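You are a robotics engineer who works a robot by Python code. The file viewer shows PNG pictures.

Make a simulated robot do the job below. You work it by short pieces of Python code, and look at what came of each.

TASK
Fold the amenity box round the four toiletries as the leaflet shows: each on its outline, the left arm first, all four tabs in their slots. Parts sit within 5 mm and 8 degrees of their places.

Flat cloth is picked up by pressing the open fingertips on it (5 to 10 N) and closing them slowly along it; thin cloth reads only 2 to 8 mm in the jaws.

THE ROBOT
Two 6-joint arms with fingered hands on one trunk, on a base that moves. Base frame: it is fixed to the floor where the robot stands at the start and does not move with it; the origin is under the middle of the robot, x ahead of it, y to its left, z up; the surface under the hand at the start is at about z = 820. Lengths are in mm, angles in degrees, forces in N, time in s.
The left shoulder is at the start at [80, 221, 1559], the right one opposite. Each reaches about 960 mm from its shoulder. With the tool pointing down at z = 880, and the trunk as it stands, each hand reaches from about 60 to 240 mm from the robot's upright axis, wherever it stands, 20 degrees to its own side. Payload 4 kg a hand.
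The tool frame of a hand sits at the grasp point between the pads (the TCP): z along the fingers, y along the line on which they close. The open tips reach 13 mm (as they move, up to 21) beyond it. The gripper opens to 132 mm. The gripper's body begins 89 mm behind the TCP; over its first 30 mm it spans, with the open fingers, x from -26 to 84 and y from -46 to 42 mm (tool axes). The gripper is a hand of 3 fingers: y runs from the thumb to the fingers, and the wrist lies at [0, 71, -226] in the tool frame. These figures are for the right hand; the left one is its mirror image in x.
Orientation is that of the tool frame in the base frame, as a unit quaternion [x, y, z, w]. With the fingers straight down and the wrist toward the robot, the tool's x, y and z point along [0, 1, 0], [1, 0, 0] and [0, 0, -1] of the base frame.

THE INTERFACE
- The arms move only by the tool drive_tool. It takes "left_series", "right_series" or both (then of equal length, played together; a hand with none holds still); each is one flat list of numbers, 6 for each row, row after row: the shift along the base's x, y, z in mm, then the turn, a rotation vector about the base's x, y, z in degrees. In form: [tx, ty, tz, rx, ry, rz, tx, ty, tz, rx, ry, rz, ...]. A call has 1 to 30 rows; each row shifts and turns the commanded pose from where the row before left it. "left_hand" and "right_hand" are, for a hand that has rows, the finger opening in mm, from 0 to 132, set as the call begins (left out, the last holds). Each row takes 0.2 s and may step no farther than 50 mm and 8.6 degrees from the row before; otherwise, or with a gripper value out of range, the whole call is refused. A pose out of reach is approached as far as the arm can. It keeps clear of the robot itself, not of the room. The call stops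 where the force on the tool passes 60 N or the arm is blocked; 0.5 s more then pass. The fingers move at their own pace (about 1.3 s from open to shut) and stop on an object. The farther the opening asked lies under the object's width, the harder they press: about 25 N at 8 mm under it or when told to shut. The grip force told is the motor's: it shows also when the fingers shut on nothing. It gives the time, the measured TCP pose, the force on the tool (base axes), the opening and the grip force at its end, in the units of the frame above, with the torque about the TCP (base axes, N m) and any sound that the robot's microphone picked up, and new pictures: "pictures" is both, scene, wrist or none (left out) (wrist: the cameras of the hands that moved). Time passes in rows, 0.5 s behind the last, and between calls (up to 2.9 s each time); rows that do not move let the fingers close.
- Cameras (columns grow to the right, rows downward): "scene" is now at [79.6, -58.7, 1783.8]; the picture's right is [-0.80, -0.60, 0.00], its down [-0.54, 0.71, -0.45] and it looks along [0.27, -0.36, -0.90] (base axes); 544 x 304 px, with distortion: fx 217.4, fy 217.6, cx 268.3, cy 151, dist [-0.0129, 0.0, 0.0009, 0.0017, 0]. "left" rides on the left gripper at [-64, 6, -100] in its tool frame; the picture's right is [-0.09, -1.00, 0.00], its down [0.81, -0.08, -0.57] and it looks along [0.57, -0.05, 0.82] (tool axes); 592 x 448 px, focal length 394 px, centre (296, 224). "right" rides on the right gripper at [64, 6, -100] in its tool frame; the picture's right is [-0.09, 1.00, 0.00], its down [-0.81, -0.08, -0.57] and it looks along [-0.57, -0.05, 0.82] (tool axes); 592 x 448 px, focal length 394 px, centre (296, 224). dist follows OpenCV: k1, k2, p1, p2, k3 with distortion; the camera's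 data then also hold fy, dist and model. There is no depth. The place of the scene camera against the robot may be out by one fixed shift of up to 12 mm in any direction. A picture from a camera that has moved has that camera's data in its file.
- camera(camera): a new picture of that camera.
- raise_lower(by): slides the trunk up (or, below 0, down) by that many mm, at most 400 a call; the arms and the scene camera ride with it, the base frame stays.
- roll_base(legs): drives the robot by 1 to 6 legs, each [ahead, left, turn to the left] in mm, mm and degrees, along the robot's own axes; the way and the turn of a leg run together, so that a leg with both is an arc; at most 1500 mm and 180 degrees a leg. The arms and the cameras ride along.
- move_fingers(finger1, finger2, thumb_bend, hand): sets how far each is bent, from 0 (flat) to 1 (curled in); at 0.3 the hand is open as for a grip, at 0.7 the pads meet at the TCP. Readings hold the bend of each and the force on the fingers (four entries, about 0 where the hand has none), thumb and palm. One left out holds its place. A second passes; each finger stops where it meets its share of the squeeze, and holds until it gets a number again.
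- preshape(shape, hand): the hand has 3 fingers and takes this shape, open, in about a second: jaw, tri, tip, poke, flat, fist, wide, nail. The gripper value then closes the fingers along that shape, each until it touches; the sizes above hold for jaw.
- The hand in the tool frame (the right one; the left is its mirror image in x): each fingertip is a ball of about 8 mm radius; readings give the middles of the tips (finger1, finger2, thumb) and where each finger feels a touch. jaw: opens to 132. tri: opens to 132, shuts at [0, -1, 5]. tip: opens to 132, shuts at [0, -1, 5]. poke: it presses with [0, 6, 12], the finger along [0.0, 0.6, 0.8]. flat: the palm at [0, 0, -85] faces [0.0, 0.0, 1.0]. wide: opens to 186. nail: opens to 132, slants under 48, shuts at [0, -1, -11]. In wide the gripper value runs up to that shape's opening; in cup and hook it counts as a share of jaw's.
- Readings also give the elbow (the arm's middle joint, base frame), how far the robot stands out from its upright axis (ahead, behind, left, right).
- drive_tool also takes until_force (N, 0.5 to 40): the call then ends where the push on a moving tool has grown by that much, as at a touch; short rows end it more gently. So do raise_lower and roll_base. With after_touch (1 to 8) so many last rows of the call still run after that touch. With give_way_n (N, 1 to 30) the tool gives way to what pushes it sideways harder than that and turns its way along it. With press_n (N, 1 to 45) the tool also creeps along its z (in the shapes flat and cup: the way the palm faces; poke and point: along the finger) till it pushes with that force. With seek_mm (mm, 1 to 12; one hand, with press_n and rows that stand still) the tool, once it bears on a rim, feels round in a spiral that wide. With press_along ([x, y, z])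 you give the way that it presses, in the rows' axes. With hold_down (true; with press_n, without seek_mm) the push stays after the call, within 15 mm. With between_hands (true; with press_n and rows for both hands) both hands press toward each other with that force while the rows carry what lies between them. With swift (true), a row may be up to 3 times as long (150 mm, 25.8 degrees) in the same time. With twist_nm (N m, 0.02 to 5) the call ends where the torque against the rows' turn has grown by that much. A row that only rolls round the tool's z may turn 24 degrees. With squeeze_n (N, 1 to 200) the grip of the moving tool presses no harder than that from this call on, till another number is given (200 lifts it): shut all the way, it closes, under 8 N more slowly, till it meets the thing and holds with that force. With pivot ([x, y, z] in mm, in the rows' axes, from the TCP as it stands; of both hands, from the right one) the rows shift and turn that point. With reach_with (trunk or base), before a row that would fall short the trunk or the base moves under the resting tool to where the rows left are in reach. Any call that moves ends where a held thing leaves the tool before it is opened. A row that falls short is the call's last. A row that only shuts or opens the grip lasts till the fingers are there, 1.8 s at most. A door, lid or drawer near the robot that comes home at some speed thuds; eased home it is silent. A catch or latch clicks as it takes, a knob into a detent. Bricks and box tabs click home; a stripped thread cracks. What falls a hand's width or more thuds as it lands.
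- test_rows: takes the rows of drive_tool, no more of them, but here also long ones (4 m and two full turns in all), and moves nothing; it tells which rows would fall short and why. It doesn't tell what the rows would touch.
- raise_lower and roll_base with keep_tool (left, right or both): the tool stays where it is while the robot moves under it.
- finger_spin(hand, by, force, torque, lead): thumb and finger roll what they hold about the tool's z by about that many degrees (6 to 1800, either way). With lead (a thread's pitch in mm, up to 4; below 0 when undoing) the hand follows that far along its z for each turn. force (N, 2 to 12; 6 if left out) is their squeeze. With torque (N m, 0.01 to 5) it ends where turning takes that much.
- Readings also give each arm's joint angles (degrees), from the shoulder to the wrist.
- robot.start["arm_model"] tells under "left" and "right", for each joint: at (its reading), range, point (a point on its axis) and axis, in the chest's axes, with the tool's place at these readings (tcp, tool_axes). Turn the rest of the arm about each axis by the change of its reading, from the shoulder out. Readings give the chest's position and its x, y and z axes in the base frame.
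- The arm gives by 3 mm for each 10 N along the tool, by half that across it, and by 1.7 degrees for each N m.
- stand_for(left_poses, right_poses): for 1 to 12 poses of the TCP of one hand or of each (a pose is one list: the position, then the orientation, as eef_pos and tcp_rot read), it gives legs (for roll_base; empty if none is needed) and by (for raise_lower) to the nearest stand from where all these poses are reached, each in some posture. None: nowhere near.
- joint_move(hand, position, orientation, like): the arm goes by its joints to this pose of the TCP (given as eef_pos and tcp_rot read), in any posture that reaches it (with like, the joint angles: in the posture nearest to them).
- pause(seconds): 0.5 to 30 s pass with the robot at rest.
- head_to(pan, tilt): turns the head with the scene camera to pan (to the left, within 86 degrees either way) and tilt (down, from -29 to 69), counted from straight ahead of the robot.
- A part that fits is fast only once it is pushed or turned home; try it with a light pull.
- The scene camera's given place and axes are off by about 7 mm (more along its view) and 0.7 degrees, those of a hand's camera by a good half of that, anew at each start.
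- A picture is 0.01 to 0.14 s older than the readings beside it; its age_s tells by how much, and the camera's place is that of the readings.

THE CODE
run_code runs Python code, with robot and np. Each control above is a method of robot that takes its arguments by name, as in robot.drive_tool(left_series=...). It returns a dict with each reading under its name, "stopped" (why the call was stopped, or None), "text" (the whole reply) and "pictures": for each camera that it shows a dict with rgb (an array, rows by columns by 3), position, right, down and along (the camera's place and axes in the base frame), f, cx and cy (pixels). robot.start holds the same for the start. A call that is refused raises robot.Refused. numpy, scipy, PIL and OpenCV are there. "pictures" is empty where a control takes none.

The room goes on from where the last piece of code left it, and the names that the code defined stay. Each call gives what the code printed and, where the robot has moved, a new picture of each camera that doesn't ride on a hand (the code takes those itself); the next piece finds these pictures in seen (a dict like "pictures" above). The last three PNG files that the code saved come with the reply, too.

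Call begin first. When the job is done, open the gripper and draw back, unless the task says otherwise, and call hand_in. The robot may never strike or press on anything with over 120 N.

Request:
begin()

```text
The code runs in /workdir/runs/start0.
clock: 0.0
left_eef_pos: [562.6, -75.8, 986.4]
left_tcp_rot: [0.707, 0.707, 0.0, -0.001]
left_force: [-0.9, 0.7, -0.3]
left_ft_torque: [0.01, -0.01, 0.0]
left_finger_gap: 131.8
left_grasp_force: 0.1
left_shape: jaw
left_bend: [0.3, 0.3, 0.3]
left_finger forces: [0.0, 0.1, 0.0, 0.1, 0.0, 0.0]
left_fingertips: [[-12.1, 73.4, 5.2], [11.9, 74.4, 5.0], [0.7, -74.9, 3.7]]
left_joint angles: [-28.3, 47.3, 0.0, 28.8, 19.0, -111.3, 29.6]
left_elbow: [342.9, 77.5, 1334.7]
right_eef_pos: [601.0, -220.4, 943.2]
right_tcp_rot: [0.707, 0.707, 0.0, -0.001]
right_force: [-0.5, -0.6, 0.2]
right_ft_torque: [-0.02, 0.02, 0.01]
right_finger_gap: 132.0
right_grasp_force: 0.1
right_shape: jaw
right_bend: [0.3, 0.3, 0.3]
right_finger forces: [0.0, 0.0, 0.0, 0.0, 0.0, 0.0]
right_fingertips: [[12.8, 74.1, 4.7], [-12.0, 73.9, 5.3], [-0.3, -75.1, 4.0]]
right_joint angles: [0.0, 39.0, 0.0, 36.8, 0.0, -115.6, 0.0]
right_elbow: [346.5, -219.8, 1291.9]
trunk travel left (down, up): [-812.0, 28.0]
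robot x, y, heading: [-0.4, -0.5, 0.2]
stands out: [726.0, 290.0, 317.0, 294.0]
chest position: [5.1, -0.8, 1558.8]
chest axes: [[1.0, 0.0, -0.0035], [0.0, 1.0, 0.0009], [0.0035, -0.0009, 1.0]]
head pan, tilt: [-52.9, 63.4]
at 0 s; pictures: scene
```

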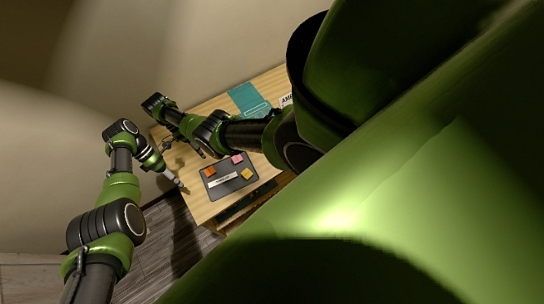

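```python
import os, json
from PIL import Image
print(robot.start.keys())
print(robot.start['text'])
print(json.dumps(robot.start['arm_model'], default=str))
def save(p, name, s=1):
    im = Image.fromarray(p['rgb'] if isinstance(p, dict) else p)
    if s!=1: im = im.resize((int(im.width*s), int(im.height*s)), Image.LANCZOS)
    im.save(name)
l = robot.camera(camera='left'); r = robot.camera(camera='right')
print(l['text'])
print({k:v for k,v in l['pictures']['left'].items() if k!='rgb'})
save(l['pictures']['left'],'l.png',1.5); save(r['pictures']['right'],'r.png',1.5)
save(robot.start['pictures']['scene'],'s.png',2.5)
```

```text
dict_keys(['stopped', 'text', 'clock', 'left_eef_pos', 'left_tcp_rot', 'left_force', 'left_ft_torque', 'left_finger_gap', 'left_grasp_force', 'left_shape', 'left_bend', 'left_finger forces', 'left_fingertips', 'left_joint angles', 'left_elbow', 'right_eef_pos', 'right_tcp_rot', 'right_force', 'right_ft_torque', 'right_finger_gap', 'right_grasp_force', 'right_shape', 'right_bend', 'right_finger forces', 'right_fingertips', 'right_joint angles', 'right_elbow', 'trunk travel left (down, up)', 'robot x, y, heading', 'stands out', 'chest position', 'chest axes', 'head pan, tilt', 'pictures', 'arm_model'])
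clock: 0.0
left_eef_pos: [562.6, -75.8, 986.4]
left_tcp_rot: [0.707, 0.707, 0.0, -0.001]
left_force: [-0.9, 0.7, -0.3]
left_ft_torque: [0.01, -0.01, 0.0]
left_finger_gap: 131.8
left_grasp_force: 0.1
left_shape: jaw
left_bend: [0.3, 0.3, 0.3]
left_finger forces: [0.0, 0.1, 0.0, 0.1, 0.0, 0.0]
left_fingertips: [[-12.1, 73.4, 5.2], [11.9, 74.4, 5.0], [0.7, -74.9, 3.7]]
left_joint angles: [-28.3, 47.3, 0.0, 28.8, 19.0, -111.3, 29.6]
left_elbow: [342.9, 77.5, 1334.7]
right_eef_pos: [601.0, -220.4, 943.2]
right_tcp_rot: [0.707, 0.707, 0.0, -0.001]
right_force: [-0.5, -0.6, 0.2]
right_ft_torque: [-0.02, 0.02, 0.01]
right_finger_gap: 132.0
right_grasp_force: 0.1
right_shape: jaw
right_bend: [0.3, 0.3, 0.3]
right_finger forces: [0.0, 0.0, 0.0, 0.0, 0.0, 0.0]
right_fingertips: [[12.8, 74.1, 4.7], [-12.0, 73.9, 5.3], [-0.3, -75.1, 4.0]]
right_joint angles: [0.0, 39.0, 0.0, 36.8, 0.0, -115.6, 0.0]
right_elbow: [346.5, -219.8, 1291.9]
trunk travel left (down, up): [-812.0, 28.0]
robot x, y, heading: [-0.4, -0.5, 0.2]
stands out: [726.0, 290.0, 317.0, 294.0]
chest position: [5.1, -0.8, 1558.8]
chest axes: [[1.0, 0.0, -0.0035], [0.0, 1.0, 0.0009], [0.0035, -0.0009, 1.0]]
head pan, tilt: [-52.9, 63.4]
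{"left": {"at": [-28.29, 47.29, 0.0, 28.8, 19.01, -111.32, 29.58], "range": [[-107.0, 107.0], [-66.0, 124.0], [0.0, 0.0], [2.0, 147.0], [-164.0, 164.0], [-115.0, 115.0], [-172.0, 172.0]], "point": [[74.2, 222.3, 103.8], [74.5, 222.2, 0.2], [147.6, 183.0, -75.8], [340.6, 79.2, -225.2], [426.3, 33.1, -288.0], [625.3, -73.9, -343.1], [580.6, -73.9, -397.0]], "axis": [[-0.0035, 0.0009, 1.0], [-0.4739, -0.8806, -0.0009], [0.0, 0.0, 0.0], [-0.4739, -0.8806, -0.0009], [-0.8556, 0.4602, 0.237], [-0.3802, -0.8694, 0.3156], [0.6383, 0.0003, 0.7698]], "slides": [false, false, false, false, false, false, false], "tcp": [555.9, -74.0, -569.1], "tool_axes": [[0.0003, 1.0, -0.0006], [1.0, -0.0003, 0.0058], [0.0058, -0.0006, -1.0]]}, "right": {"at": [0.0, 38.95, 0.0, 36.77, 0.0, -115.59, 0.0], "range": [[-107.0, 107.0], [-66.0, 124.0], [0.0, 0.0], [2.0, 147.0], [-164.0, 164.0], [-115.0, 115.0], [-172.0, 172.0]], "point": [[74.1, -219.4, 104.2], [74.5, -219.5, 0.6], [145.5, -219.5, -86.6], [340.7, -219.7, -266.2], [437.6, -219.8, -329.7], [663.2, -219.8, -386.2], [618.5, -219.9, -440.1]], "axis": [[0.0035, -0.0009, -1.0], [0.0, -1.0, 0.0009], [0.0, 0.0, 0.0], [0.0, -1.0, 0.0009], [0.97, -0.0002, -0.2432], [0.0, -1.0, 0.0009], [-0.6384, -0.0007, -0.7697]], "slides": [false, false, false, false, false, false, false], "tcp": [593.8, -220.0, -612.2], "tool_axes": [[0.0, 1.0, -0.001], [1.0, 0.0, 0.0057], [0.0057, -0.001, -1.0]]}}
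taken
{'position': array([ 570.1, -141.3, 1085.1]), 'right': array([-0.9958, -0.0917,  0.0034]), 'down': array([-0.073 ,  0.814 ,  0.5763]), 'along': array([-0.0556,  0.5736, -0.8173]), 'f': 393.7, 'cx': 296.0, 'cy': 224.0, 'age_s': 0.014}
at 0 s; pictures: l.png, r.png, s.png
```

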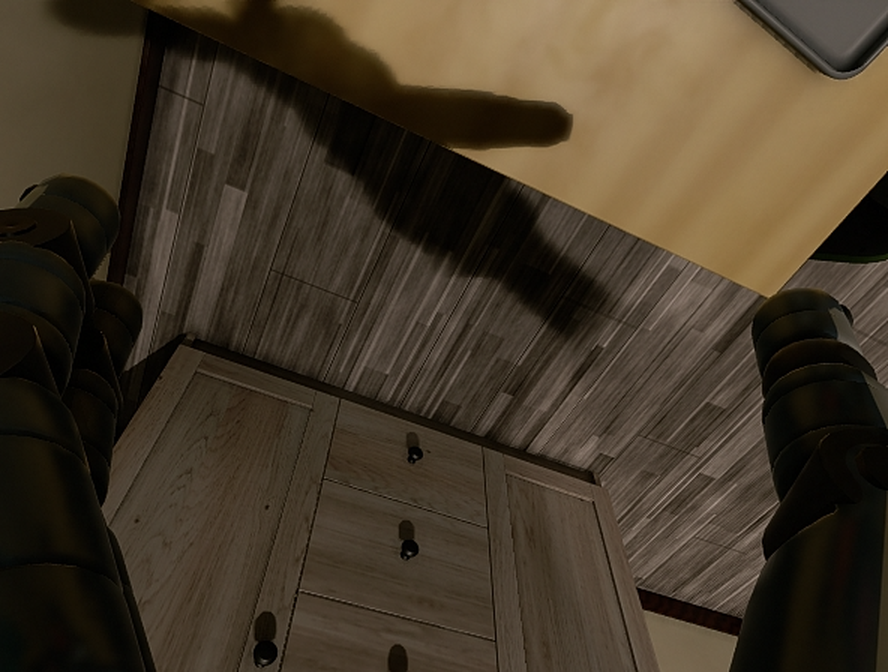

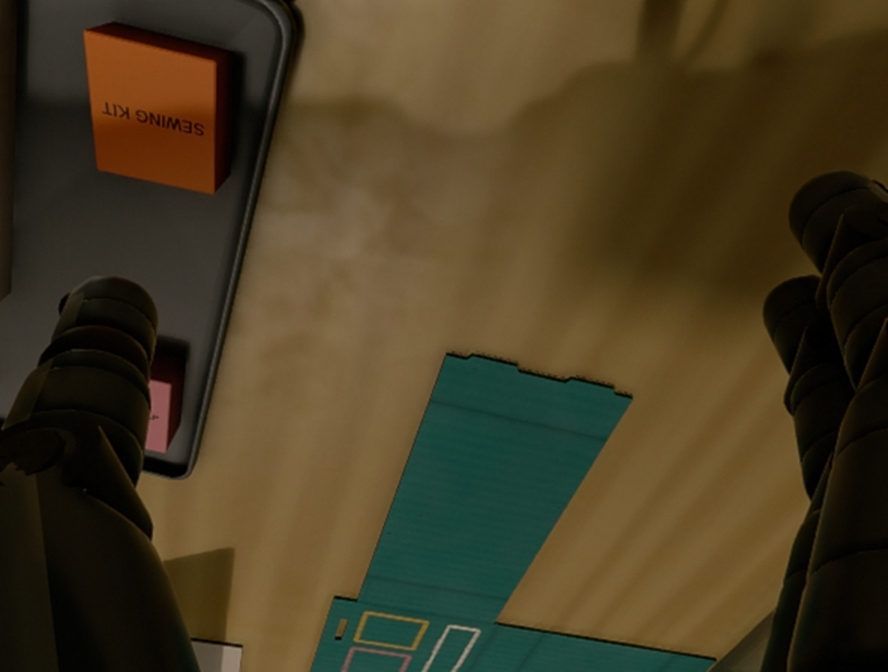

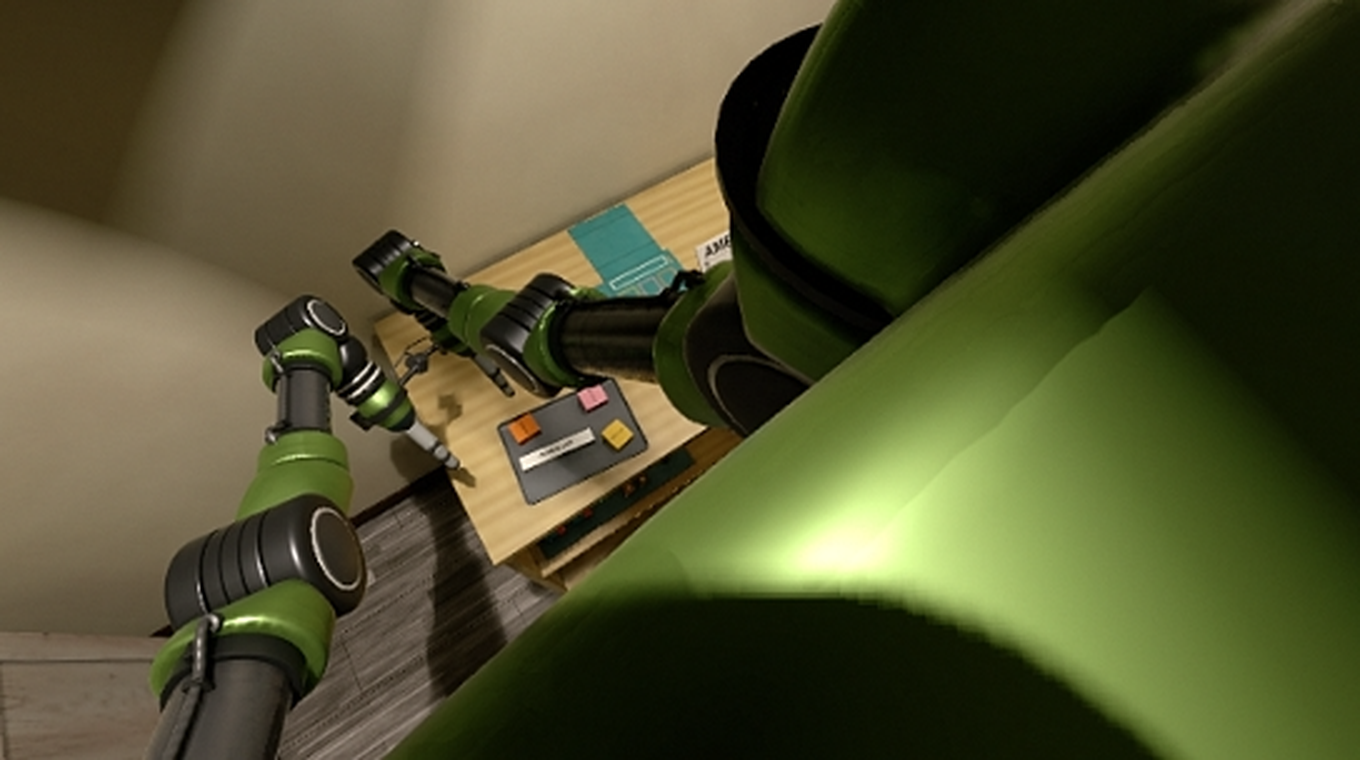

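```python
import cv2
from scipy.spatial.transform import Rotation as Rot
np.set_printoptions(precision=1, suppress=True, linewidth=160)
def ray(p,u,v):
    f=p.get('f'); fy=p.get('fy',f)
    if p.get('dist') is not None:
        K=np.array([[f,0,p['cx']],[0,fy,p['cy']],[0,0,1.]])
        x,y=cv2.undistortPoints(np.array([[[u,v]]],float),K,np.array(p['dist'],float))[0,0]
    else:
        x,y=(u-p['cx'])/f,(v-p['cy'])/fy
    d=x*np.array(p['right'])+y*np.array(p['down'])+np.array(p['along'])
    return np.array(p['position'],float), d/np.linalg.norm(d)
def bp(p,u,v,z=820):
    o,d=ray(p,u,v); return o+d*(z-o[2])/d[2]
def proj(p,X):
    X=np.atleast_2d(X)-np.array(p['position'])
    c=np.stack([X@np.array(p['right']),X@np.array(p['down']),X@np.array(p['along'])],1)
    f=p['f']; fy=p.get('fy',f)
    if p.get('dist') is not None:
        K=np.array([[f,0,p['cx']],[0,fy,p['cy']],[0,0,1.]])
        return cv2.projectPoints(c,np.zeros(3),np.zeros(3),K,np.array(p['dist'],float))[0][:,0]
    return np.stack([p['cx']+f*c[:,0]/c[:,2],p['cy']+fy*c[:,1]/c[:,2]],1)
S=robot.start['pictures']['scene']
print({k:v for k,v in S.items() if k!='rgb'})
for n,(u,v) in dict(nearleft=(497,565),farleft=(373,322),near2=(710,430),far2=(713,158),tray1=(528,504),tray2=(650,447),tray3=(499,424),blankfar1=(569,229),blankfar2=(625,204),leaf=(697,246)).items():
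    print(n,bp(S,u/2.5,v/2.5))
R0=r['pictures']['right']
for n,(u,v) in dict(a=(447,353),b=(632,397),c=(497,623),d=(358,600),e=(333,598)).items():
    print(n,bp(R0,u/1.5,v/1.5))
L0=l['pictures']['left']
print(bp(L0,768/1.5,297/1.5),bp(L0,140/1.5,3/1.5))
```

```text
{'position': array([  79.6,  -58.7, 1783.8]), 'right': array([-0.8, -0.6,  0. ]), 'down': array([-0.5,  0.7, -0.4]), 'along': array([ 0.3, -0.4, -0.9]), 'f': 217.4, 'cx': 268.3, 'cy': 151.0, 'fy': 217.6, 'dist': array([-0.,  0.,  0.,  0.,  0.]), 'model': 'radial', 'age_s': 0.043}
nearleft [388.4  18.1 820. ]
farleft [ 944.1 -168.6  820. ]
near2 [ 241.5 -399.2  820. ]
far2 [ 651.9 -992.1  820. ]
tray1 [418.3 -89.1 820. ]
tray2 [ 311.  -304.1  820. ]
tray3 [ 568.4 -166.3  820. ]
blankfar1 [ 783.8 -605.   820. ]
blankfar2 [ 729.6 -741.8  820. ]
leaf [ 520.1 -742.3  820. ]
a [ 593.3 -322.8  820. ]
b [ 681.9 -358.   820. ]
c [ 607.2 -559.   820. ]
d [ 515.9 -522.5  820. ]
e [ 499.7 -518.7  820. ]
[384.6   4.5 820. ] [ 685.5 -103.8  820. ]
at 0 s; pictures: none, as the robot has not moved
```

```python
ims=[]
for pan,tilt in [(-86,35),(0,60),(60,45)]:
    o=robot.head_to(pan=pan,tilt=tilt)
    p=o['pictures']['scene']; ims.append(p)
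    save(p,f'h{len(ims)}.png',2)
    print(o['clock'],p['position'])
```

```text
1.4 [  43.9 -105.9 1828.4]
3.4 [ 113.1   -1.6 1788. ]
5.1 [  84.3   81.2 1810.8]
at 5 s; pictures: scene, h1.png, h2.png, h3.png
```

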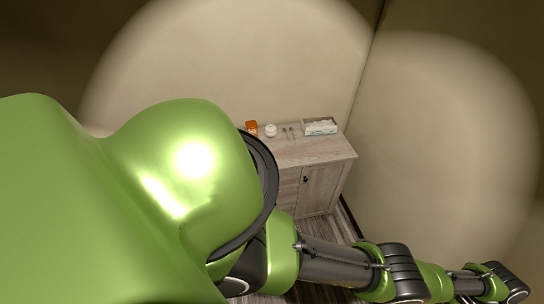

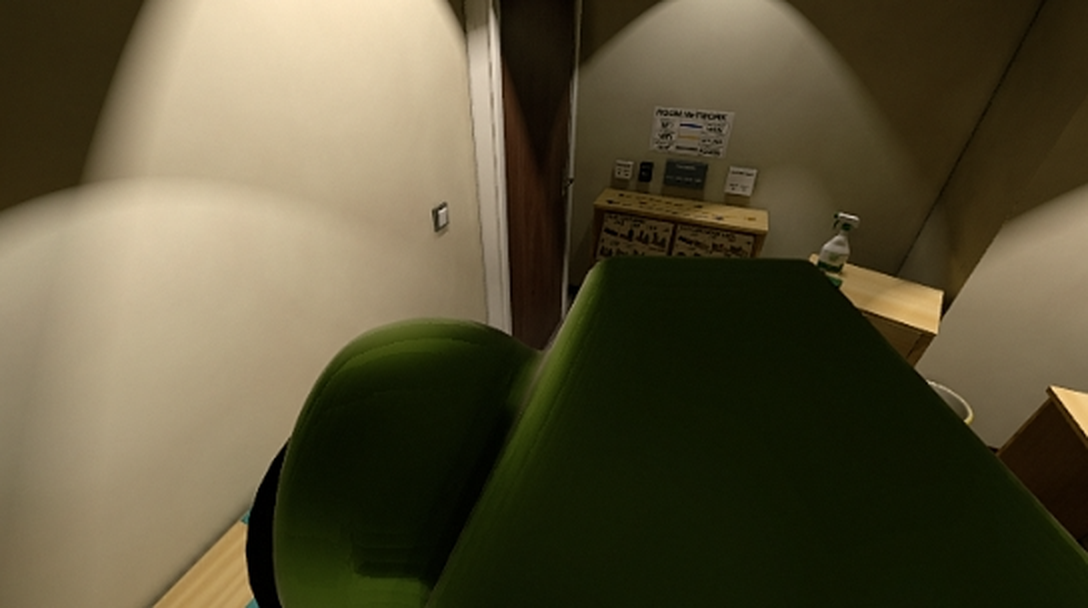

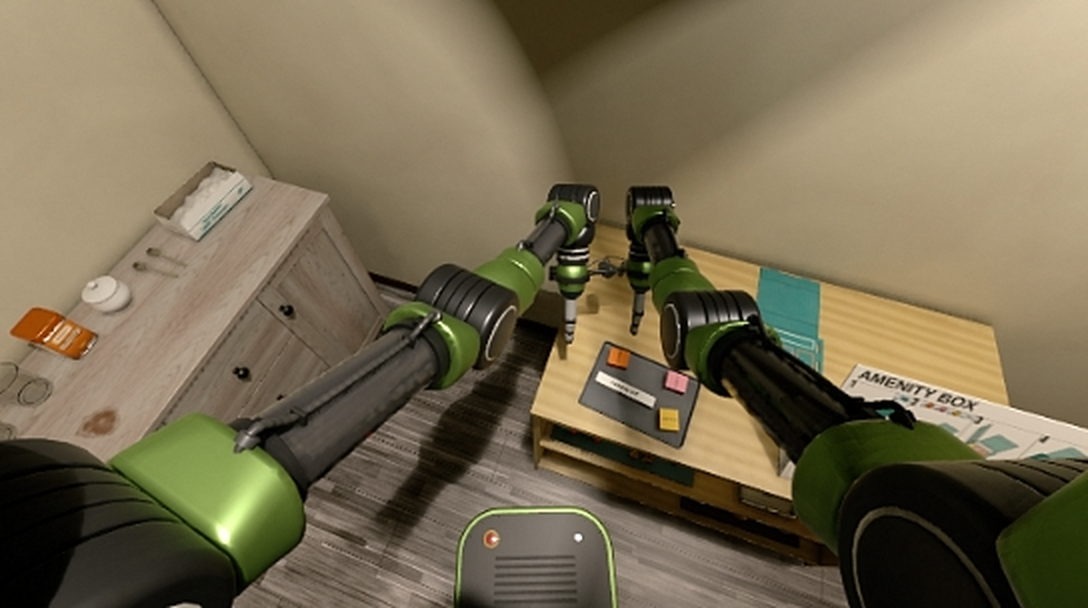

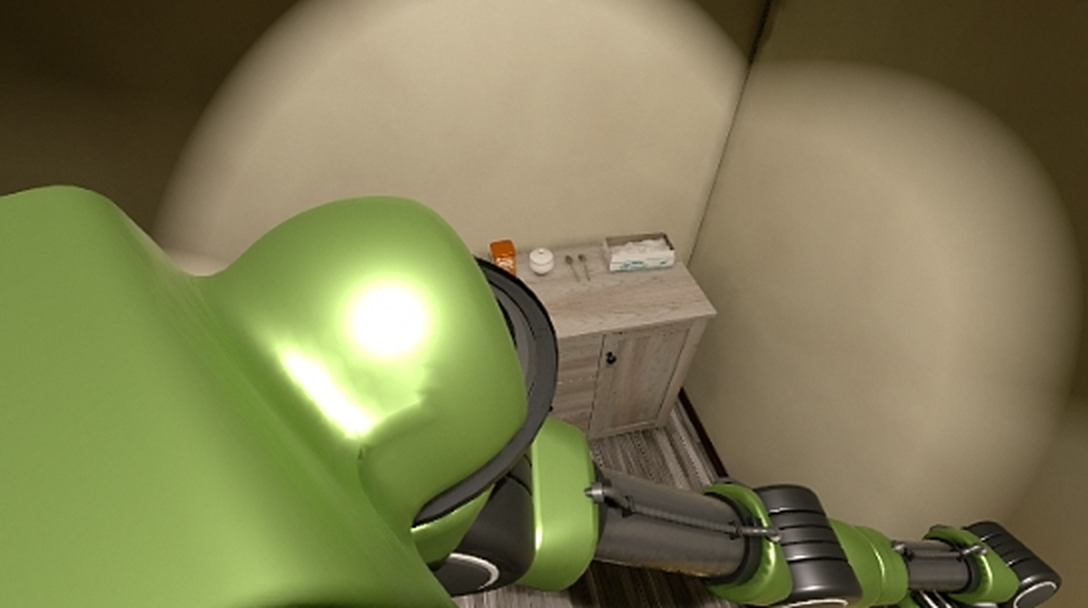

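```python
from scipy.optimize import least_squares
AM=robot.start['arm_model']
ST=dict(robot.start)
def upd(o):
    for k,v in o.items():
        if k not in('pictures',): ST[k]=v
    return o
upd(o)
def chestT(st=None):
    st=st or ST
    A=np.array(st['chest axes'],float).T
    return np.array(st['chest position'],float), A
def fk(hand,q,chest=None,pts=False):
    m=AM[hand]; Rm=np.eye(3); t=np.zeros(3); P=[]
    for i in range(7):
        p=np.array(m['point'][i]); P.append(Rm@p+t)
        a=np.array(m['axis'][i])
        if np.linalg.norm(a)<.5: continue
        Ri=Rot.from_rotvec(a/np.linalg.norm(a)*np.radians(q[i]-m['at'][i])).as_matrix()
        t=Rm@(p-Ri@p)+t; Rm=Rm@Ri
    pos=Rm@np.array(m['tcp'])+t; Rt=Rm@np.array(m['tool_axes']).T
    c,A=chest or chestT()
    if pts: return c+A@pos, A@Rt, [c+A@p for p in P]
    return c+A@pos, A@Rt
IDX=[0,1,3,4,5,6]
def ik(hand,pos,Rm,q0=None,chest=None):
    m=AM[hand]; rg=np.array(m['range'])[IDX]
    q0=np.array(q0 if q0 is not None else ST[hand+'_joint angles'],float)
    def f(x):
        q=np.zeros(7); q[IDX]=x
        p,Rt=fk(hand,q,chest)
        return np.r_[p-pos, 200*Rot.from_matrix(Rt@Rm.T).as_rotvec()]
    s=least_squares(f,np.clip(q0[IDX],rg[:,0]+.01,rg[:,1]-.01),bounds=(rg[:,0],rg[:,1]),max_nfev=60)
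    q=np.zeros(7); q[IDX]=s.x
    return q, np.linalg.norm(s.fun)
def pose(hand): return np.array(ST[hand+'_eef_pos'],float), Rot.from_quat(ST[hand+'_tcp_rot']).as_matrix()
for h in('left','right'):
    print(fk(h,ST[h+'_joint angles'])[0], pose(h)[0])
Rd=np.array([[0,1,0],[1,0,0],[0,0,-1.]]).T
def Rz(a): return Rot.from_euler('z',a,degrees=True).as_matrix()
def Ry(a): return Rot.from_euler('y',a,degrees=True).as_matrix()
def Rx(a): return Rot.from_euler('x',a,degrees=True).as_matrix()
for pos in [(600,-220,1150),(500,-300,1150),(450,-300,1100)]:
    for t in (0,-20,-40,-60):
        print(pos,t,ik('right',np.array(pos),Ry(t)@Rd))
print(robot.test_rows(right_series=[-80,-60,220,0,-50,0],left_series=[-40,300,180,0,-50,0])['text'])
```

```text
[558.9 -74.4 987.2] [562.8 -76.  986.1]
[ 596.3 -220.2  944. ] [ 600.8 -220.2  943.1]
(600, -220, 1150) 0 (array([  -0. ,   69.5,    0. ,    2. ,    0. , -115. ,    0. ]), np.float64(89.87931040499537))
(600, -220, 1150) -20 (array([  -0.,   71.,    0.,    2.,    0., -115.,    0.]), np.float64(119.55695107290352))
(600, -220, 1150) -40 (array([  -0. ,    9.1,    0. ,  112.9,    0. , -115. ,    0. ]), np.float64(27.33459381627774))
(600, -220, 1150) -60 (array([  -0. ,    1.2,    0. ,  119. ,    0. , -100.2,    0. ]), np.float64(5.749011660397202e-13))
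(500, -300, 1150) 0 (array([  10.6,   64.6,    0. ,    2. ,   -7.6, -115. ,  -15.8]), np.float64(160.59628842005895))
(500, -300, 1150) -20 (array([  12.3,   66.2,    0. ,    2. ,   -4.4, -115. ,  -17.5]), np.float64(185.48213623350864))
(500, -300, 1150) -40 (array([  13.9,   -5.5,    0. ,  129. ,    0.5, -115. ,  -13.6]), np.float64(32.60264233523277))
(500, -300, 1150) -60 (array([  17.1,  -12.2,    0. ,  132.5,    5.9, -101. ,  -15. ]), np.float64(3.2856991870902784e-13))
(450, -300, 1100) 0 (array([  11.6,   58.4,    0. ,    2. ,   -8. , -115. ,  -15.7]), np.float64(163.6793569822862))
(450, -300, 1100) -20 (array([  13.8,   60.1,    0. ,    2. ,   -4.8, -115. ,  -18.7]), np.float64(195.81598563348675))
(450, -300, 1100) -40 (array([  16.1,  -11.9,    0. ,  129.6,    0.2, -115. ,  -15.9]), np.float64(10.336092573063954))
(450, -300, 1100) -60 (array([ 20.8, -22.9,   0. , 131.9,   7. , -90.2, -19.6]), np.float64(3.697192475491669e-13))
left hand would fall short: row 1 (row 1: joint 5 at its end (1 is at the shoulder); short by 342.0 mm and 49.0 degrees; no clear posture reaches the last pose from here; it does with the base -100.0 mm ahead and 0.0 to the left; it does with the tool turned by [7.0, -11.0, 8.0] degrees about the base axes; with reach_with the robot looks for a place from which the rows are in reach)
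right hand would fall short: row 1 (row 1: joint 5 at its end (1 is at the shoulder); short by 242.0 mm and 50.0 degrees; no clear posture reaches the last pose from here; it does with the base -71.0 mm ahead and 71.0 to the left; it does with the tool turned by [7.0, -11.0, 8.0] degrees about the base axes; with reach_with the robot looks for a place from which the rows are in reach)
left fingertips at the last pose, as now bent (base frame): [[572.0, 214.0, 1221.0], [572.0, 238.0, 1221.0], [475.0, 226.0, 1107.0]]
right fingertips at the last pose, as now bent (base frame): [[570.0, -269.0, 1217.0], [570.0, -293.0, 1217.0], [473.0, -281.0, 1104.0]]
at 5 s; pictures: scene
```

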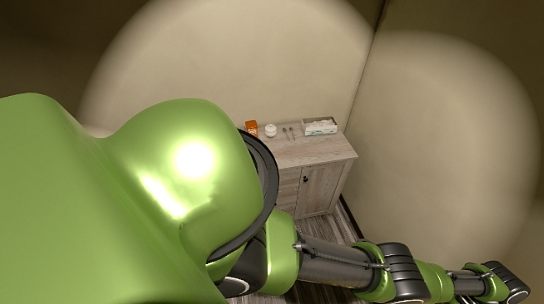

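```python
import time
rng=np.random.default_rng(0)
def margin(hand,q):
    rg=np.array(AM[hand]['range'])[IDX]; x=np.array(q)[IDX]
    return np.min(np.minimum(x-rg[:,0],rg[:,1]-x))
def ikall(hand,pos,Rm,chest=None,tol=1.0):
    sols=[]
    for q4 in (0,120,-120):
      for q5 in (-70,70):
        for q6 in (-110,0,110):
            q,e=ik(hand,np.array(pos,float),Rm,[0,20,0,70,q4,q5,q6],chest)
            if e<tol and not any(np.abs(q-s).max()<2 for s in sols): sols.append(q)
    return sorted(sols,key=lambda q:-margin(hand,q))
t0=time.time()
for pos in [(600,-100,850)]:
    for yaw in range(-180,180,30):
        s=ikall('right',pos,Rz(yaw)@Rd)
        print(pos,yaw,[ (np.round(q[IDX]).tolist()) for q in s])
print(time.time()-t0)
```

```text
(600, -100, 850) -180 [[-15.0, 18.0, 55.0, -17.0, -35.0, -154.0], [-15.0, 18.0, 55.0, 163.0, 35.0, 26.0]]
(600, -100, 850) -150 [[-10.0, 18.0, 55.0, 21.0, -36.0, 147.0], [-10.0, 18.0, 55.0, -159.0, 36.0, -33.0]]
(600, -100, 850) -120 [[-7.0, 23.0, 47.0, 41.0, -51.0, 106.0], [-7.0, 23.0, 47.0, -139.0, 51.0, -74.0]]
(600, -100, 850) -90 [[-5.0, 33.0, 30.0, 44.0, -66.0, 76.0], [-5.0, 33.0, 30.0, -136.0, 66.0, -104.0]]
(600, -100, 850) -60 []
(600, -100, 850) -30 []
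(600, -100, 850) 0 []
(600, -100, 850) 30 []
(600, -100, 850) 60 []
(600, -100, 850) 90 []
(600, -100, 850) 120 [[-21.0, 31.0, 34.0, -44.0, -65.0, -80.0], [-21.0, 31.0, 34.0, 136.0, 65.0, 100.0]]
(600, -100, 850) 150 [[-19.0, 22.0, 49.0, -40.0, -49.0, -110.0], [-19.0, 22.0, 49.0, 140.0, 49.0, 70.0]]
23.49449610710144
at 5 s; pictures: none, as the robot has not moved
```

```python
def rotm(a,deg):
    a=np.asarray(a,float); a=a/np.linalg.norm(a); t=np.radians(deg)
    K=np.array([[0,-a[2],a[1]],[a[2],0,-a[0]],[-a[1],a[0],0]])
    return np.eye(3)+np.sin(t)*K+(1-np.cos(t))*K@K
Z0={}
for h in('left','right'):
    m=AM[h]; Rm=np.eye(3); t=np.zeros(3); P=[];A=[]
    for i in range(7):
        p=np.array(m['point'][i]); a=np.array(m['axis'][i]); P.append(Rm@p+t); A.append(Rm@a)
        if np.linalg.norm(a)<.5: continue
        Ri=rotm(a,-m['at'][i]); t=Rm@(p-Ri@p)+t; Rm=Rm@Ri
    Z0[h]=dict(P=P,A=A,tcp=Rm@np.array(m['tcp'])+t,R=Rm@np.array(m['tool_axes']).T)
    print(h,[np.round(p) for p in P],[np.round(a,2).tolist() for a in A],Z0[h]['tcp'],np.round(Z0[h]['R'],2).tolist())
def sang(a,u,v):
    u=u-a*(a@u); v=v-a*(a@v); return np.degrees(np.arctan2(a@np.cross(u,v),u@v))
def wrap(a): return (a+180)%360-180
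def aik(hand,pos,Rm,chest=None,lim=True):
    c,Ac=chest or chestT(); z=Z0[hand]; P=z['P']; A=[a/max(np.linalg.norm(a),1e-9) for a in z['A']]
    p=Ac.T@(np.array(pos,float)-c); Rt=Ac.T@Rm; G=Rt@z['R'].T
    w=p+G@(P[5]-z['tcp'])
    q0=sang(A[0],np.array([1.,0,0]),w-P[1]); R0=rotm(A[0],q0)
    wl=R0.T@(w-P[1]); u=P[3]-P[1]; f=P[5]-P[3]
    lu,lf,d=np.linalg.norm(u),np.linalg.norm(f),np.linalg.norm(wl)
    cs=(d*d-lu*lu-lf*lf)/(2*lu*lf)
    if abs(cs)>1: return []
    q3=np.degrees(np.arccos(cs))-sang(A[3],u,f)
    q1=sang(A[1],u+rotm(A[3],q3)@f,wl)
    W=(R0@rotm(A[1],q1)@rotm(A[3],q3)).T@G
    v=W@A[6]; out=[]
    off=sang(A[5],A[4],A[6])
    th=np.degrees(np.arccos(np.clip(v@A[4],-1,1)))
    for s in(1,-1):
        q5=wrap(s*th-off); q4=sang(A[4],rotm(A[5],q5)@A[6],v)
        M=(rotm(A[4],q4)@rotm(A[5],q5)).T@W; q6=sang(A[6],A[5],M@A[5])
        q=np.array([q0,q1,0,q3,q4,q5,q6])
        if not lim or margin(hand,q)>=0: out.append(q)
    return out
for h in('left','right'):
    print(aik(h,*pose(h),lim=False), ST[h+'_joint angles'])
for pos in [(600,-300,1150),(500,-300,1200),(650,-350,1250)]:
    for t in (-50,-70,-90):
        print(pos,t,aik('right',np.array(pos),Ry(t)@Rd))
```

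```text
left [array([ 74., 222., 104.]), array([ 75., 222.,   0.]), array([  75.,  222., -112.]), array([ 114.,  222., -375.]), array([  76.,  222., -484.]), array([  77.,  222., -717.]), array([  77.,  221., -787.])] [[-0.0, 0.0, 1.0], [0.0, -1.0, 0.0], [0.0, 0.0, 0.0], [0.0, -1.0, 0.0], [-0.0, 0.0, 1.0], [0.0, -1.0, 0.0], [-0.0, 0.0, 1.0]] [ 168.7  221.3 -934.7] [[0.0, 0.76, 0.65], [1.0, 0.0, -0.0], [-0.0, 0.65, -0.76]]
right [array([  74., -219.,  104.]), array([  74., -220.,    1.]), array([  75., -220., -112.]), array([ 114., -220., -374.]), array([  76., -220., -484.]), array([  77., -220., -716.]), array([  77., -220., -786.])] [[0.0, -0.0, -1.0], [0.0, -1.0, 0.0], [0.0, 0.0, 0.0], [0.0, -1.0, 0.0], [0.0, -0.0, -1.0], [0.0, -1.0, 0.0], [0.0, -0.0, -1.0]] [ 168.7 -220.3 -934.3] [[0.0, 0.76, 0.65], [1.0, 0.0, -0.0], [-0.0, 0.65, -0.76]]
[array([ -28.2,   51.4,    0. ,   20.2, -161.4,  107.5, -151.9]), array([ -28.2,   51.4,    0. ,   20.2,   18.6, -107.5,   28.1])] [-28.3, 47.7, 0.0, 27.9, 19.0, -111.0, 29.5]
[array([   0.1,   41.1,    0. ,   32.6, -179.9,  113.8,  179.9]), array([   0.1,   41.1,    0. ,   32.6,    0.1, -113.8,   -0.1])] [0.0, 39.0, 0.0, 36.6, 0.0, -115.6, 0.0]
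(600, -300, 1150) -50 [array([  11.5,    8.6,    0. ,  114.5,    2.2, -113.3,  -10.5])]
(600, -300, 1150) -70 [array([ 13.5,  -3.3,   0. , 118.5,   6.7, -85.9, -12.2])]
(600, -300, 1150) -90 [array([ 15.1, -11.4,   0. , 113.9,  14.3, -54.3, -18.3])]
(500, -300, 1200) -50 []
(500, -300, 1200) -70 [array([ 18.9, -15. ,   0. , 138.4,   9.4, -94.7, -15.8])]
(500, -300, 1200) -90 [array([  22.3,  -25.5,    0. ,  133. , -160.6,   61.1,  155.6]), array([ 22.3, -25.5,   0. , 133. ,  19.4, -61.1, -24.4])]
(650, -350, 1250) -50 []
(650, -350, 1250) -70 [array([  18.7,   12.6,    0. ,  117.8,    9.4, -101.5,  -14.5])]
(650, -350, 1250) -90 [array([  20.6,    2.1,    0. ,  117.3, -163.5,   72. ,  161.2]), array([ 20.6,   2.1,   0. , 117.3,  16.5, -72. , -18.8])]
at 5 s; pictures: none, as the robot has not moved
```

```python
from scipy.spatial.transform import Slerp
def rv(Ra,Rb): return np.degrees(Rot.from_matrix(Rb@Ra.T).as_rotvec())
def mkrows(p0,R0,poses,step=40,astep=7.5):
    rows=[]
    for p,Rm in poses:
        p=np.array(p,float); d=p-p0; w=rv(R0,Rm)
        n=max(1,int(np.ceil(max(np.linalg.norm(d)/step,np.linalg.norm(w)/astep))))
        rows+= [np.r_[d/n,w/n]]*n; p0,R0=p,Rm
    return rows
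def brief(o,hands=('left','right')):
    s=f"t={o['clock']} stop={o['stopped']}"
    for h in hands:
        if h+'_eef_pos' in o: s+=f"\n {h}: p={np.array(o[h+'_eef_pos'])} F={np.array(o[h+'_force'])} gap={o[h+'_finger_gap']} g={o[h+'_grasp_force']} q={np.round(np.array(o[h+'_joint angles'])[IDX])}"
    for k in o:
        if 'sound' in k or 'heard' in k: s+=f"\n {k}: {o[k]}"
    print(s)
def jpath(hand,q1,n=12):
    q0=np.array(ST[hand+'_joint angles'],float); p0,R0=pose(hand); pf,Rf=fk(hand,q0)
    return [(fk(hand,q0+(q1-q0)*s)[0]+(p0-pf)*(1-s), fk(hand,q0+(q1-q0)*s)[1]) for s in np.linspace(0,1,n+1)[1:]]
qR=np.array([15,5,0,115,0,-85,0.]); qL=np.array([15,5,0,115,0,-85,0.])
PR=jpath('right',qR,16); PL=jpath('left',qL,16)
print(np.array([np.r_[a[0],b[0]] for a,b in zip(PR,PL)]))
rr=mkrows(*pose('right'),PR,50,8.5); rl=mkrows(*pose('left'),PL,50,8.5); print(len(rr),len(rl))
n=max(len(rr),len(rl)); rr+= [np.zeros(6)]*(n-len(rr)); rl+=[np.zeros(6)]*(n-len(rl))
print(robot.test_rows(right_series=np.ravel(rr).tolist(),left_series=np.ravel(rl).tolist())['text'])
```

```text
[[ 614.5 -228.9  944.2  589.1  -56.7  983.4]
 [ 627.4 -238.   947.5  613.5  -35.1  982.9]
 [ 639.1 -247.5  952.9  635.9  -11.3  984.9]
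 [ 649.7 -257.3  960.5  655.9   14.5  989.1]
 [ 659.  -267.4  970.2  673.3   42.1  995.7]
 [ 666.8 -277.8  982.1  687.8   71.2 1004.5]
 [ 673.1 -288.2  995.9  699.1  101.5 1015.5]
 [ 677.7 -298.6 1011.8  707.2  132.7 1028.7]
 [ 680.6 -309.  1029.6  711.9  164.5 1043.9]
 [ 681.6 -319.3 1049.3  713.   196.6 1061.1]
 [ 680.7 -329.3 1070.7  710.6  228.5 1080.2]
 [ 677.7 -338.9 1093.7  704.5  259.9 1101.1]
 [ 672.7 -348.1 1118.3  694.8  290.4 1123.7]
 [ 665.7 -356.7 1144.3  681.5  319.7 1147.7]
 [ 656.4 -364.6 1171.6  664.9  347.3 1173.2]
 [ 645.  -371.7 1200.1  645.   372.9 1200. ]]
16 16
every row is in reach
left fingertips at the last pose, as now bent (base frame): [[669.0, 369.0, 1272.0], [663.0, 392.0, 1272.0], [628.0, 371.0, 1128.0]]
right fingertips at the last pose, as now bent (base frame): [[669.0, -367.0, 1271.0], [663.0, -390.0, 1271.0], [628.0, -368.0, 1127.0]]
at 5 s; pictures: scene
```

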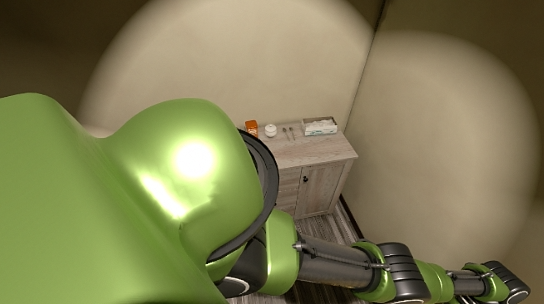

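```python
o=upd(robot.drive_tool(right_series=np.ravel(rr).tolist(),left_series=np.ravel(rl).tolist())); brief(o)
o=upd(robot.head_to(pan=-15,tilt=62)); H=o['pictures']['scene']; save(H,'h.png',2.5)
```

```text
t=9.6 stop=None
 left: p=[ 642.5  374.9 1200.6] F=[ 0.2  0.4 -0.2] gap=131.8 g=0.0 q=[ 16.   4. 116.   0. -85.  -1.]
 right: p=[ 644.8 -374.5 1200. ] F=[ 0.  -0.1 -0.1] gap=132.0 g=0.1 q=[ 15.   5. 116.   0. -85.  -0.]
at 11 s; pictures: scene, h.png
```

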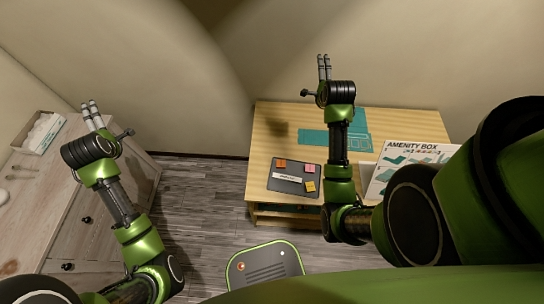

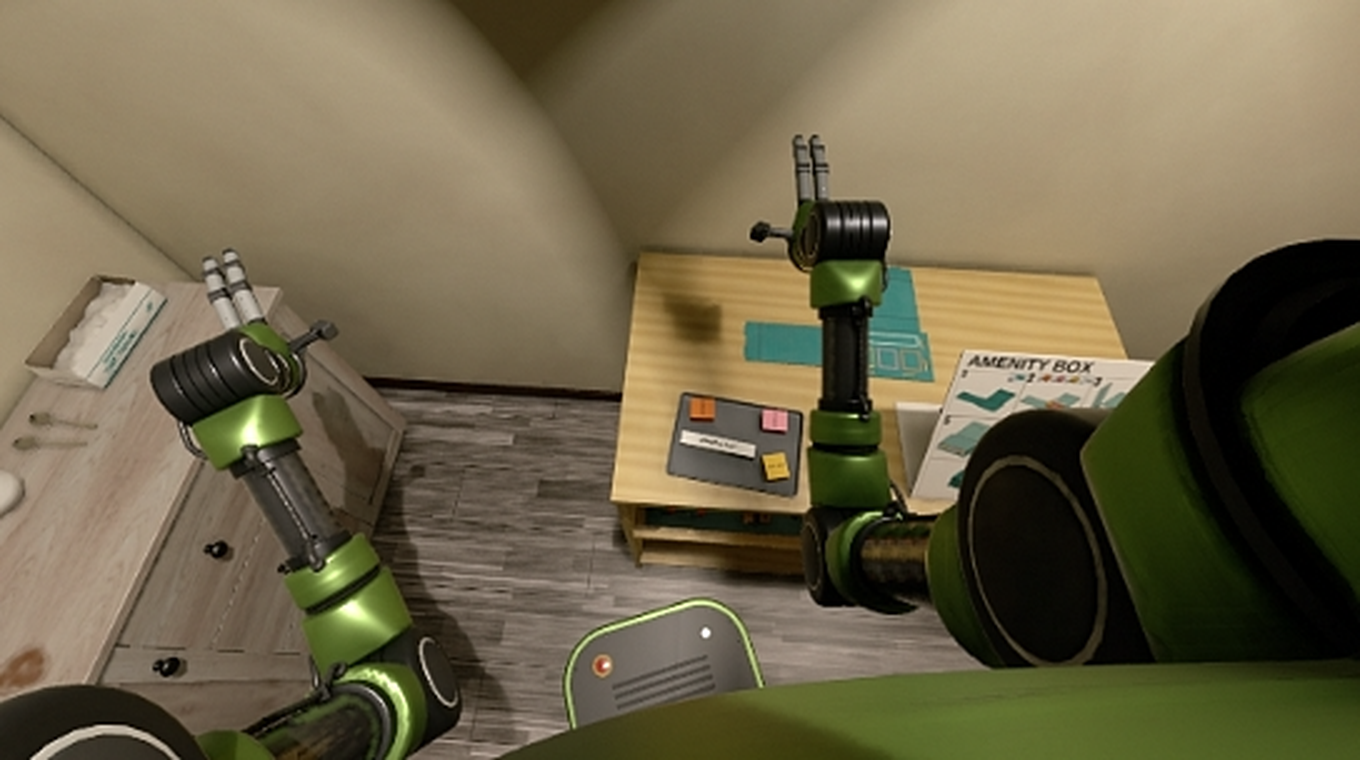

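```python
for n,(u,v) in dict(nearleft=(611,499),farleft=(639,252),farright=(1096,276),near2=(805,513),lfb=(912,496),lfback=(896,403),blankNR=(934,381),blankL1=(745,360),blankL2=(745,322)).items():
    X=bp(H,u/2.5,v/2.5); print(n,X,Rz(20)@X)
o=upd(robot.roll_base(legs=[[-30,0,-20.2]])); print(o['stopped'],o['robot x, y, heading'])
o=upd(robot.head_to(pan=-25,tilt=66)); H=o['pictures']['scene']; save(H,'h.png',2.5)
```

```text
nearleft [387.3  15.7 820. ] [358.6 147.2 820. ]
farleft [ 930.9 -166.5  820. ] [931.7 161.9 820. ]
farright [  599.8 -1140.9   820. ] [ 953.9 -867.   820. ]
near2 [ 273.4 -311.8  820. ] [ 363.5 -199.5  820. ]
lfb [ 251.7 -509.7  820. ] [ 410.9 -392.8  820. ]
lfback [ 428.7 -564.4  820. ] [ 595.9 -383.8  820. ]
blankNR [ 453.4 -660.   820. ] [ 651.8 -465.1  820. ]
blankL1 [ 597.5 -309.4  820. ] [667.3 -86.4 820. ]
blankL2 [ 685.6 -339.3  820. ] [760.3 -84.3 820. ]
None [-28.3, 3.3, -20.5]
at 14 s; pictures: scene, h.png
```

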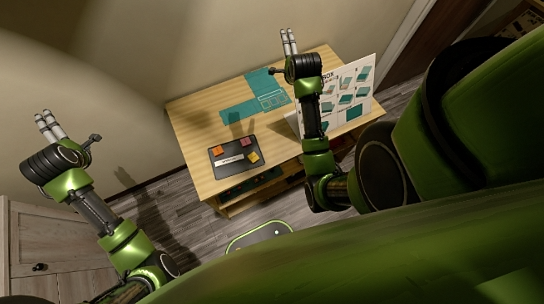

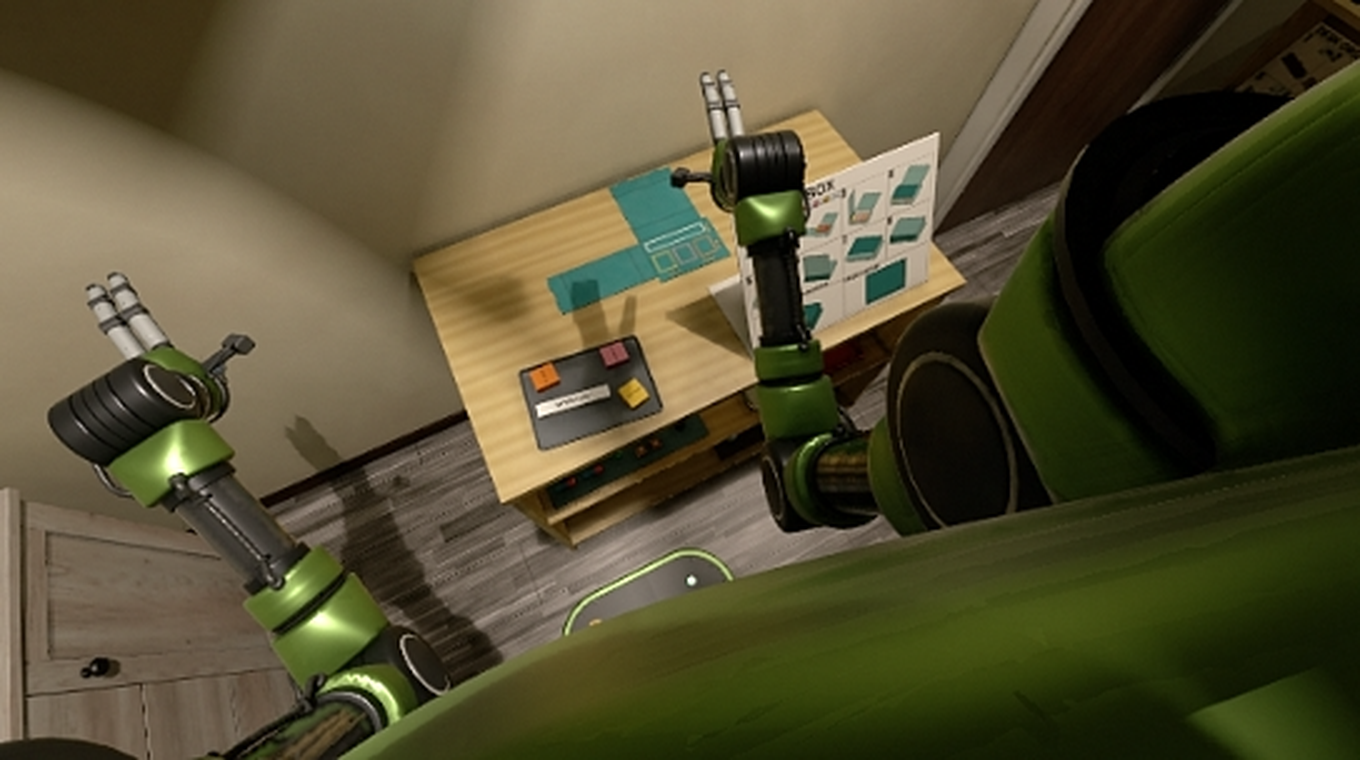

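```python
D=Rz(-20.8)  # desk axes in base
def toD(X): return np.asarray(X,float)@D
def frD(X): return np.asarray(X,float)@D.T
br=toD(bp(H,927/2.5,282/2.5)); print('bottom right',br)
for z in (1000,1050,1100,1150): print(z,toD(bp(H,939/2.5,133/2.5,z)))
for n,(u,v) in dict(nearleft=(503,501),farleft=(414,260),farright=(816,110),nearright=(966,280),blankNR=(728,256),blankL1=(562,313),blankL2=(548,279),far1=(610,186),far2=(668,167)).items():
    print(n,toD(bp(H,u/2.5,v/2.5)))
print(toD(ST['right_elbow']),toD(ST['right_eef_pos']), ST['stands out'])
```

```text
bottom right [ 428.2 -793.7  820. ]
1000 [ 640.2 -881.3 1000. ]
1050 [ 603.5 -827.  1050. ]
1100 [ 566.7 -772.7 1100. ]
1150 [ 530.  -718.4 1150. ]
nearleft [361.1 155.3 820. ]
farleft [935.6 174.1 820. ]
farright [ 964.1 -844.6  820. ]
nearright [ 398.1 -871.8  820. ]
blankNR [ 661.4 -443.6  820. ]
blankL1 [677.3 -70.8 820. ]
blankL2 [767.8 -72.3 820. ]
far1 [ 949.3 -286.7  820. ]
far2 [ 946.1 -431.9  820. ]
[ 118.3 -246.3 1188.2] [ 616.7 -377.7 1201.8] [681.0, 290.0, 402.0, 402.0]
at 14 s; pictures: none, as the robot has not moved
```

```python
def RD(x=None,y=None,z=None):
    # tool rotation from two axes given in desk frame -> base frame
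    if x is None: z=np.array(z,float);z/=np.linalg.norm(z); y=np.array(y,float);y-=z*(y@z);y/=np.linalg.norm(y); x=np.cross(y,z)
    else: z=np.array(z,float);z/=np.linalg.norm(z); x=np.array(x,float);x-=z*(x@z);x/=np.linalg.norm(x); y=np.cross(z,x)
    return D@np.array([x,y,z]).T
def chest_at(x,y,z,hd=-20.5):
    c=frD([x,y,z]); return c,Rz(hd)
print(toD(ST['chest position']),ST['chest axes'])
for cy in (-6,-200,-300):
  for cx in (-30,-150):
    for h in ('right','left'):
        print(cx,cy,h,aik(h,frD([320,-590,1058]),RD(x=[0,0,1] if h=='right' else [0,0,-1],z=[1,0,0]),chest_at(cx,cy,1559)))
```

```text
[ -25.4   -5.2 1558.8] [[0.9364, -0.351, -0.0022], [0.351, 0.9364, -0.0001], [0.0021, -0.0007, 1.0]]
-30 -6 right []
-30 -6 left []
-150 -6 right [array([ 69.3,  19.8,   0. ,  48.3, -97.4, 107.5, 157.1]), array([  69.3,   19.8,    0. ,   48.3,   82.6, -107.5,  -22.9])]
-150 -6 left []
-30 -200 right []
-30 -200 left []
-150 -200 right [array([ 55.6,  -9.8,   0. ,  84.6, -91.5,  95.1, 164.9]), array([ 55.6,  -9.8,   0. ,  84.6,  88.5, -95.1, -15.1])]
-150 -200 left []
-30 -300 right [array([ 71.9, -30.3,   0. ,  99.1, -98.3, 110. , 157.5]), array([  71.9,  -30.3,    0. ,   99.1,   81.7, -110. ,  -22.5])]
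-30 -300 left [array([-83.9,  15.1,   0. ,  55.5,  71. ,  46.9,  27. ]), array([ -83.9,   15.1,    0. ,   55.5, -109. ,  -46.9, -153. ])]
-150 -300 right [array([ 40.5, -20.6,   0. ,  93.3, -87.2,  80.6, 162.6]), array([ 40.5, -20.6,   0. ,  93.3,  92.8, -80.6, -17.4])]
-150 -300 left [array([-69.3,  21.3,   0. ,  46. ,  55.5,  36.1,  40.6]), array([ -69.3,   21.3,    0. ,   46. , -124.5,  -36.1, -139.4])]
at 14 s; pictures: none, as the robot has not moved
```

```python
p=ims[0]
for n,(u,v,z) in dict(cab=(1050,388,800),cabfloor=(995,458,0),bin=(950,400,300),shelf=(943,293,750),corner=(897,278,750)).items():
    print(n,toD(bp(p,u/2,v/2,z)))
for cx in (-150,-200):
  for pit in (30,40,50):
    Rm=RD(x=[0,1,0],z=[np.cos(np.radians(pit)),0,-np.sin(np.radians(pit))])
    print(cx,pit,aik('right',frD([330,-520,1090]),Rm,chest_at(cx,-200,1559)))
```

```text
cab [-1031.6 -1686.2   800. ]
cabfloor [-1424.6 -2200.1    -0. ]
bin [-1097.8 -2162.3   300. ]
shelf [ -908.7 -2326.    750. ]
corner [ -742.5 -2388.5   750. ]
-150 30 [array([ 22.8, -16.9,   0. , 125.6,   7.5, -90.2, -21.2])]
-150 40 [array([  20.3,  -11. ,    0. ,  124.9,    3.5, -104.7,  -18.9])]
-150 50 []
-200 30 [array([ 19.2,  -9.6,   0. , 119.2,   6.4, -90.9, -17.8])]
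-200 40 [array([  17.5,   -3.7,    0. ,  117.8,    3. , -104.7,  -16.2])]
-200 50 []
at 14 s; pictures: none, as the robot has not moved
```

```python
def go(hand,poses,grip=None,step=40,astep=7.5,hold=0,quiet=False,**kw):
    rows=mkrows(*pose(hand),poses,step,astep)+[np.zeros(6)]*hold
    o=None
    for i in range(0,len(rows),30):
        a={hand+'_series':np.ravel(rows[i:i+30]).tolist()}
        if grip is not None and i==0: a[hand+'_hand']=grip
        o=upd(robot.drive_tool(**a,**kw))
        if o['stopped']: break
    if not quiet: bd(o,hand)
    return o
def bd(o,hand):
    p,Rm=pose(hand)
    ex=[l for l in o['text'].split('\n') if not l.startswith(('left_','right_','clock','trunk t','robot x','stands','chest','head pan'))]
    print(f"t={o['clock']} {hand} pD={toD(p)} F={toD(ST[hand+'_force'])} gap={ST[hand+'_finger_gap']} g={ST[hand+'_grasp_force']} q={np.round(np.array(ST[hand+'_joint angles'])[IDX])} stop={o['stopped']}",ex if ex else '')
def cam(h):
    return robot.camera(camera=h)['pictures'][h]
o=upd(robot.roll_base(legs=[[-160,0,0],[0,-200,0]])); print(o['stopped'],o['robot x, y, heading'],toD(ST['chest position']))
pit=38; Rm=RD(x=[0,1,0],z=[np.cos(np.radians(pit)),0,-np.sin(np.radians(pit))])
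go('right',[(frD([340,-470,1090]),Rm)])
c1=cam('right'); Image.fromarray(np.rot90(c1['rgb'])).resize((896,1184),Image.LANCZOS).save('r.png')
```

```text
None [-247.8, -128.1, -20.7] [-181.1 -207.2 1559.1]
t=19.3 right pD=[ 342.8 -471.8 1089.4] F=[ 0.3  0.9 -0.7] gap=132.0 g=0.1 q=[   8.   -8.  122.    2. -102.   -8.] stop=None ["right joints allow a turn about the tool's z of: [330.0, -330.0]"]
at 19 s; pictures: scene, r.png
```

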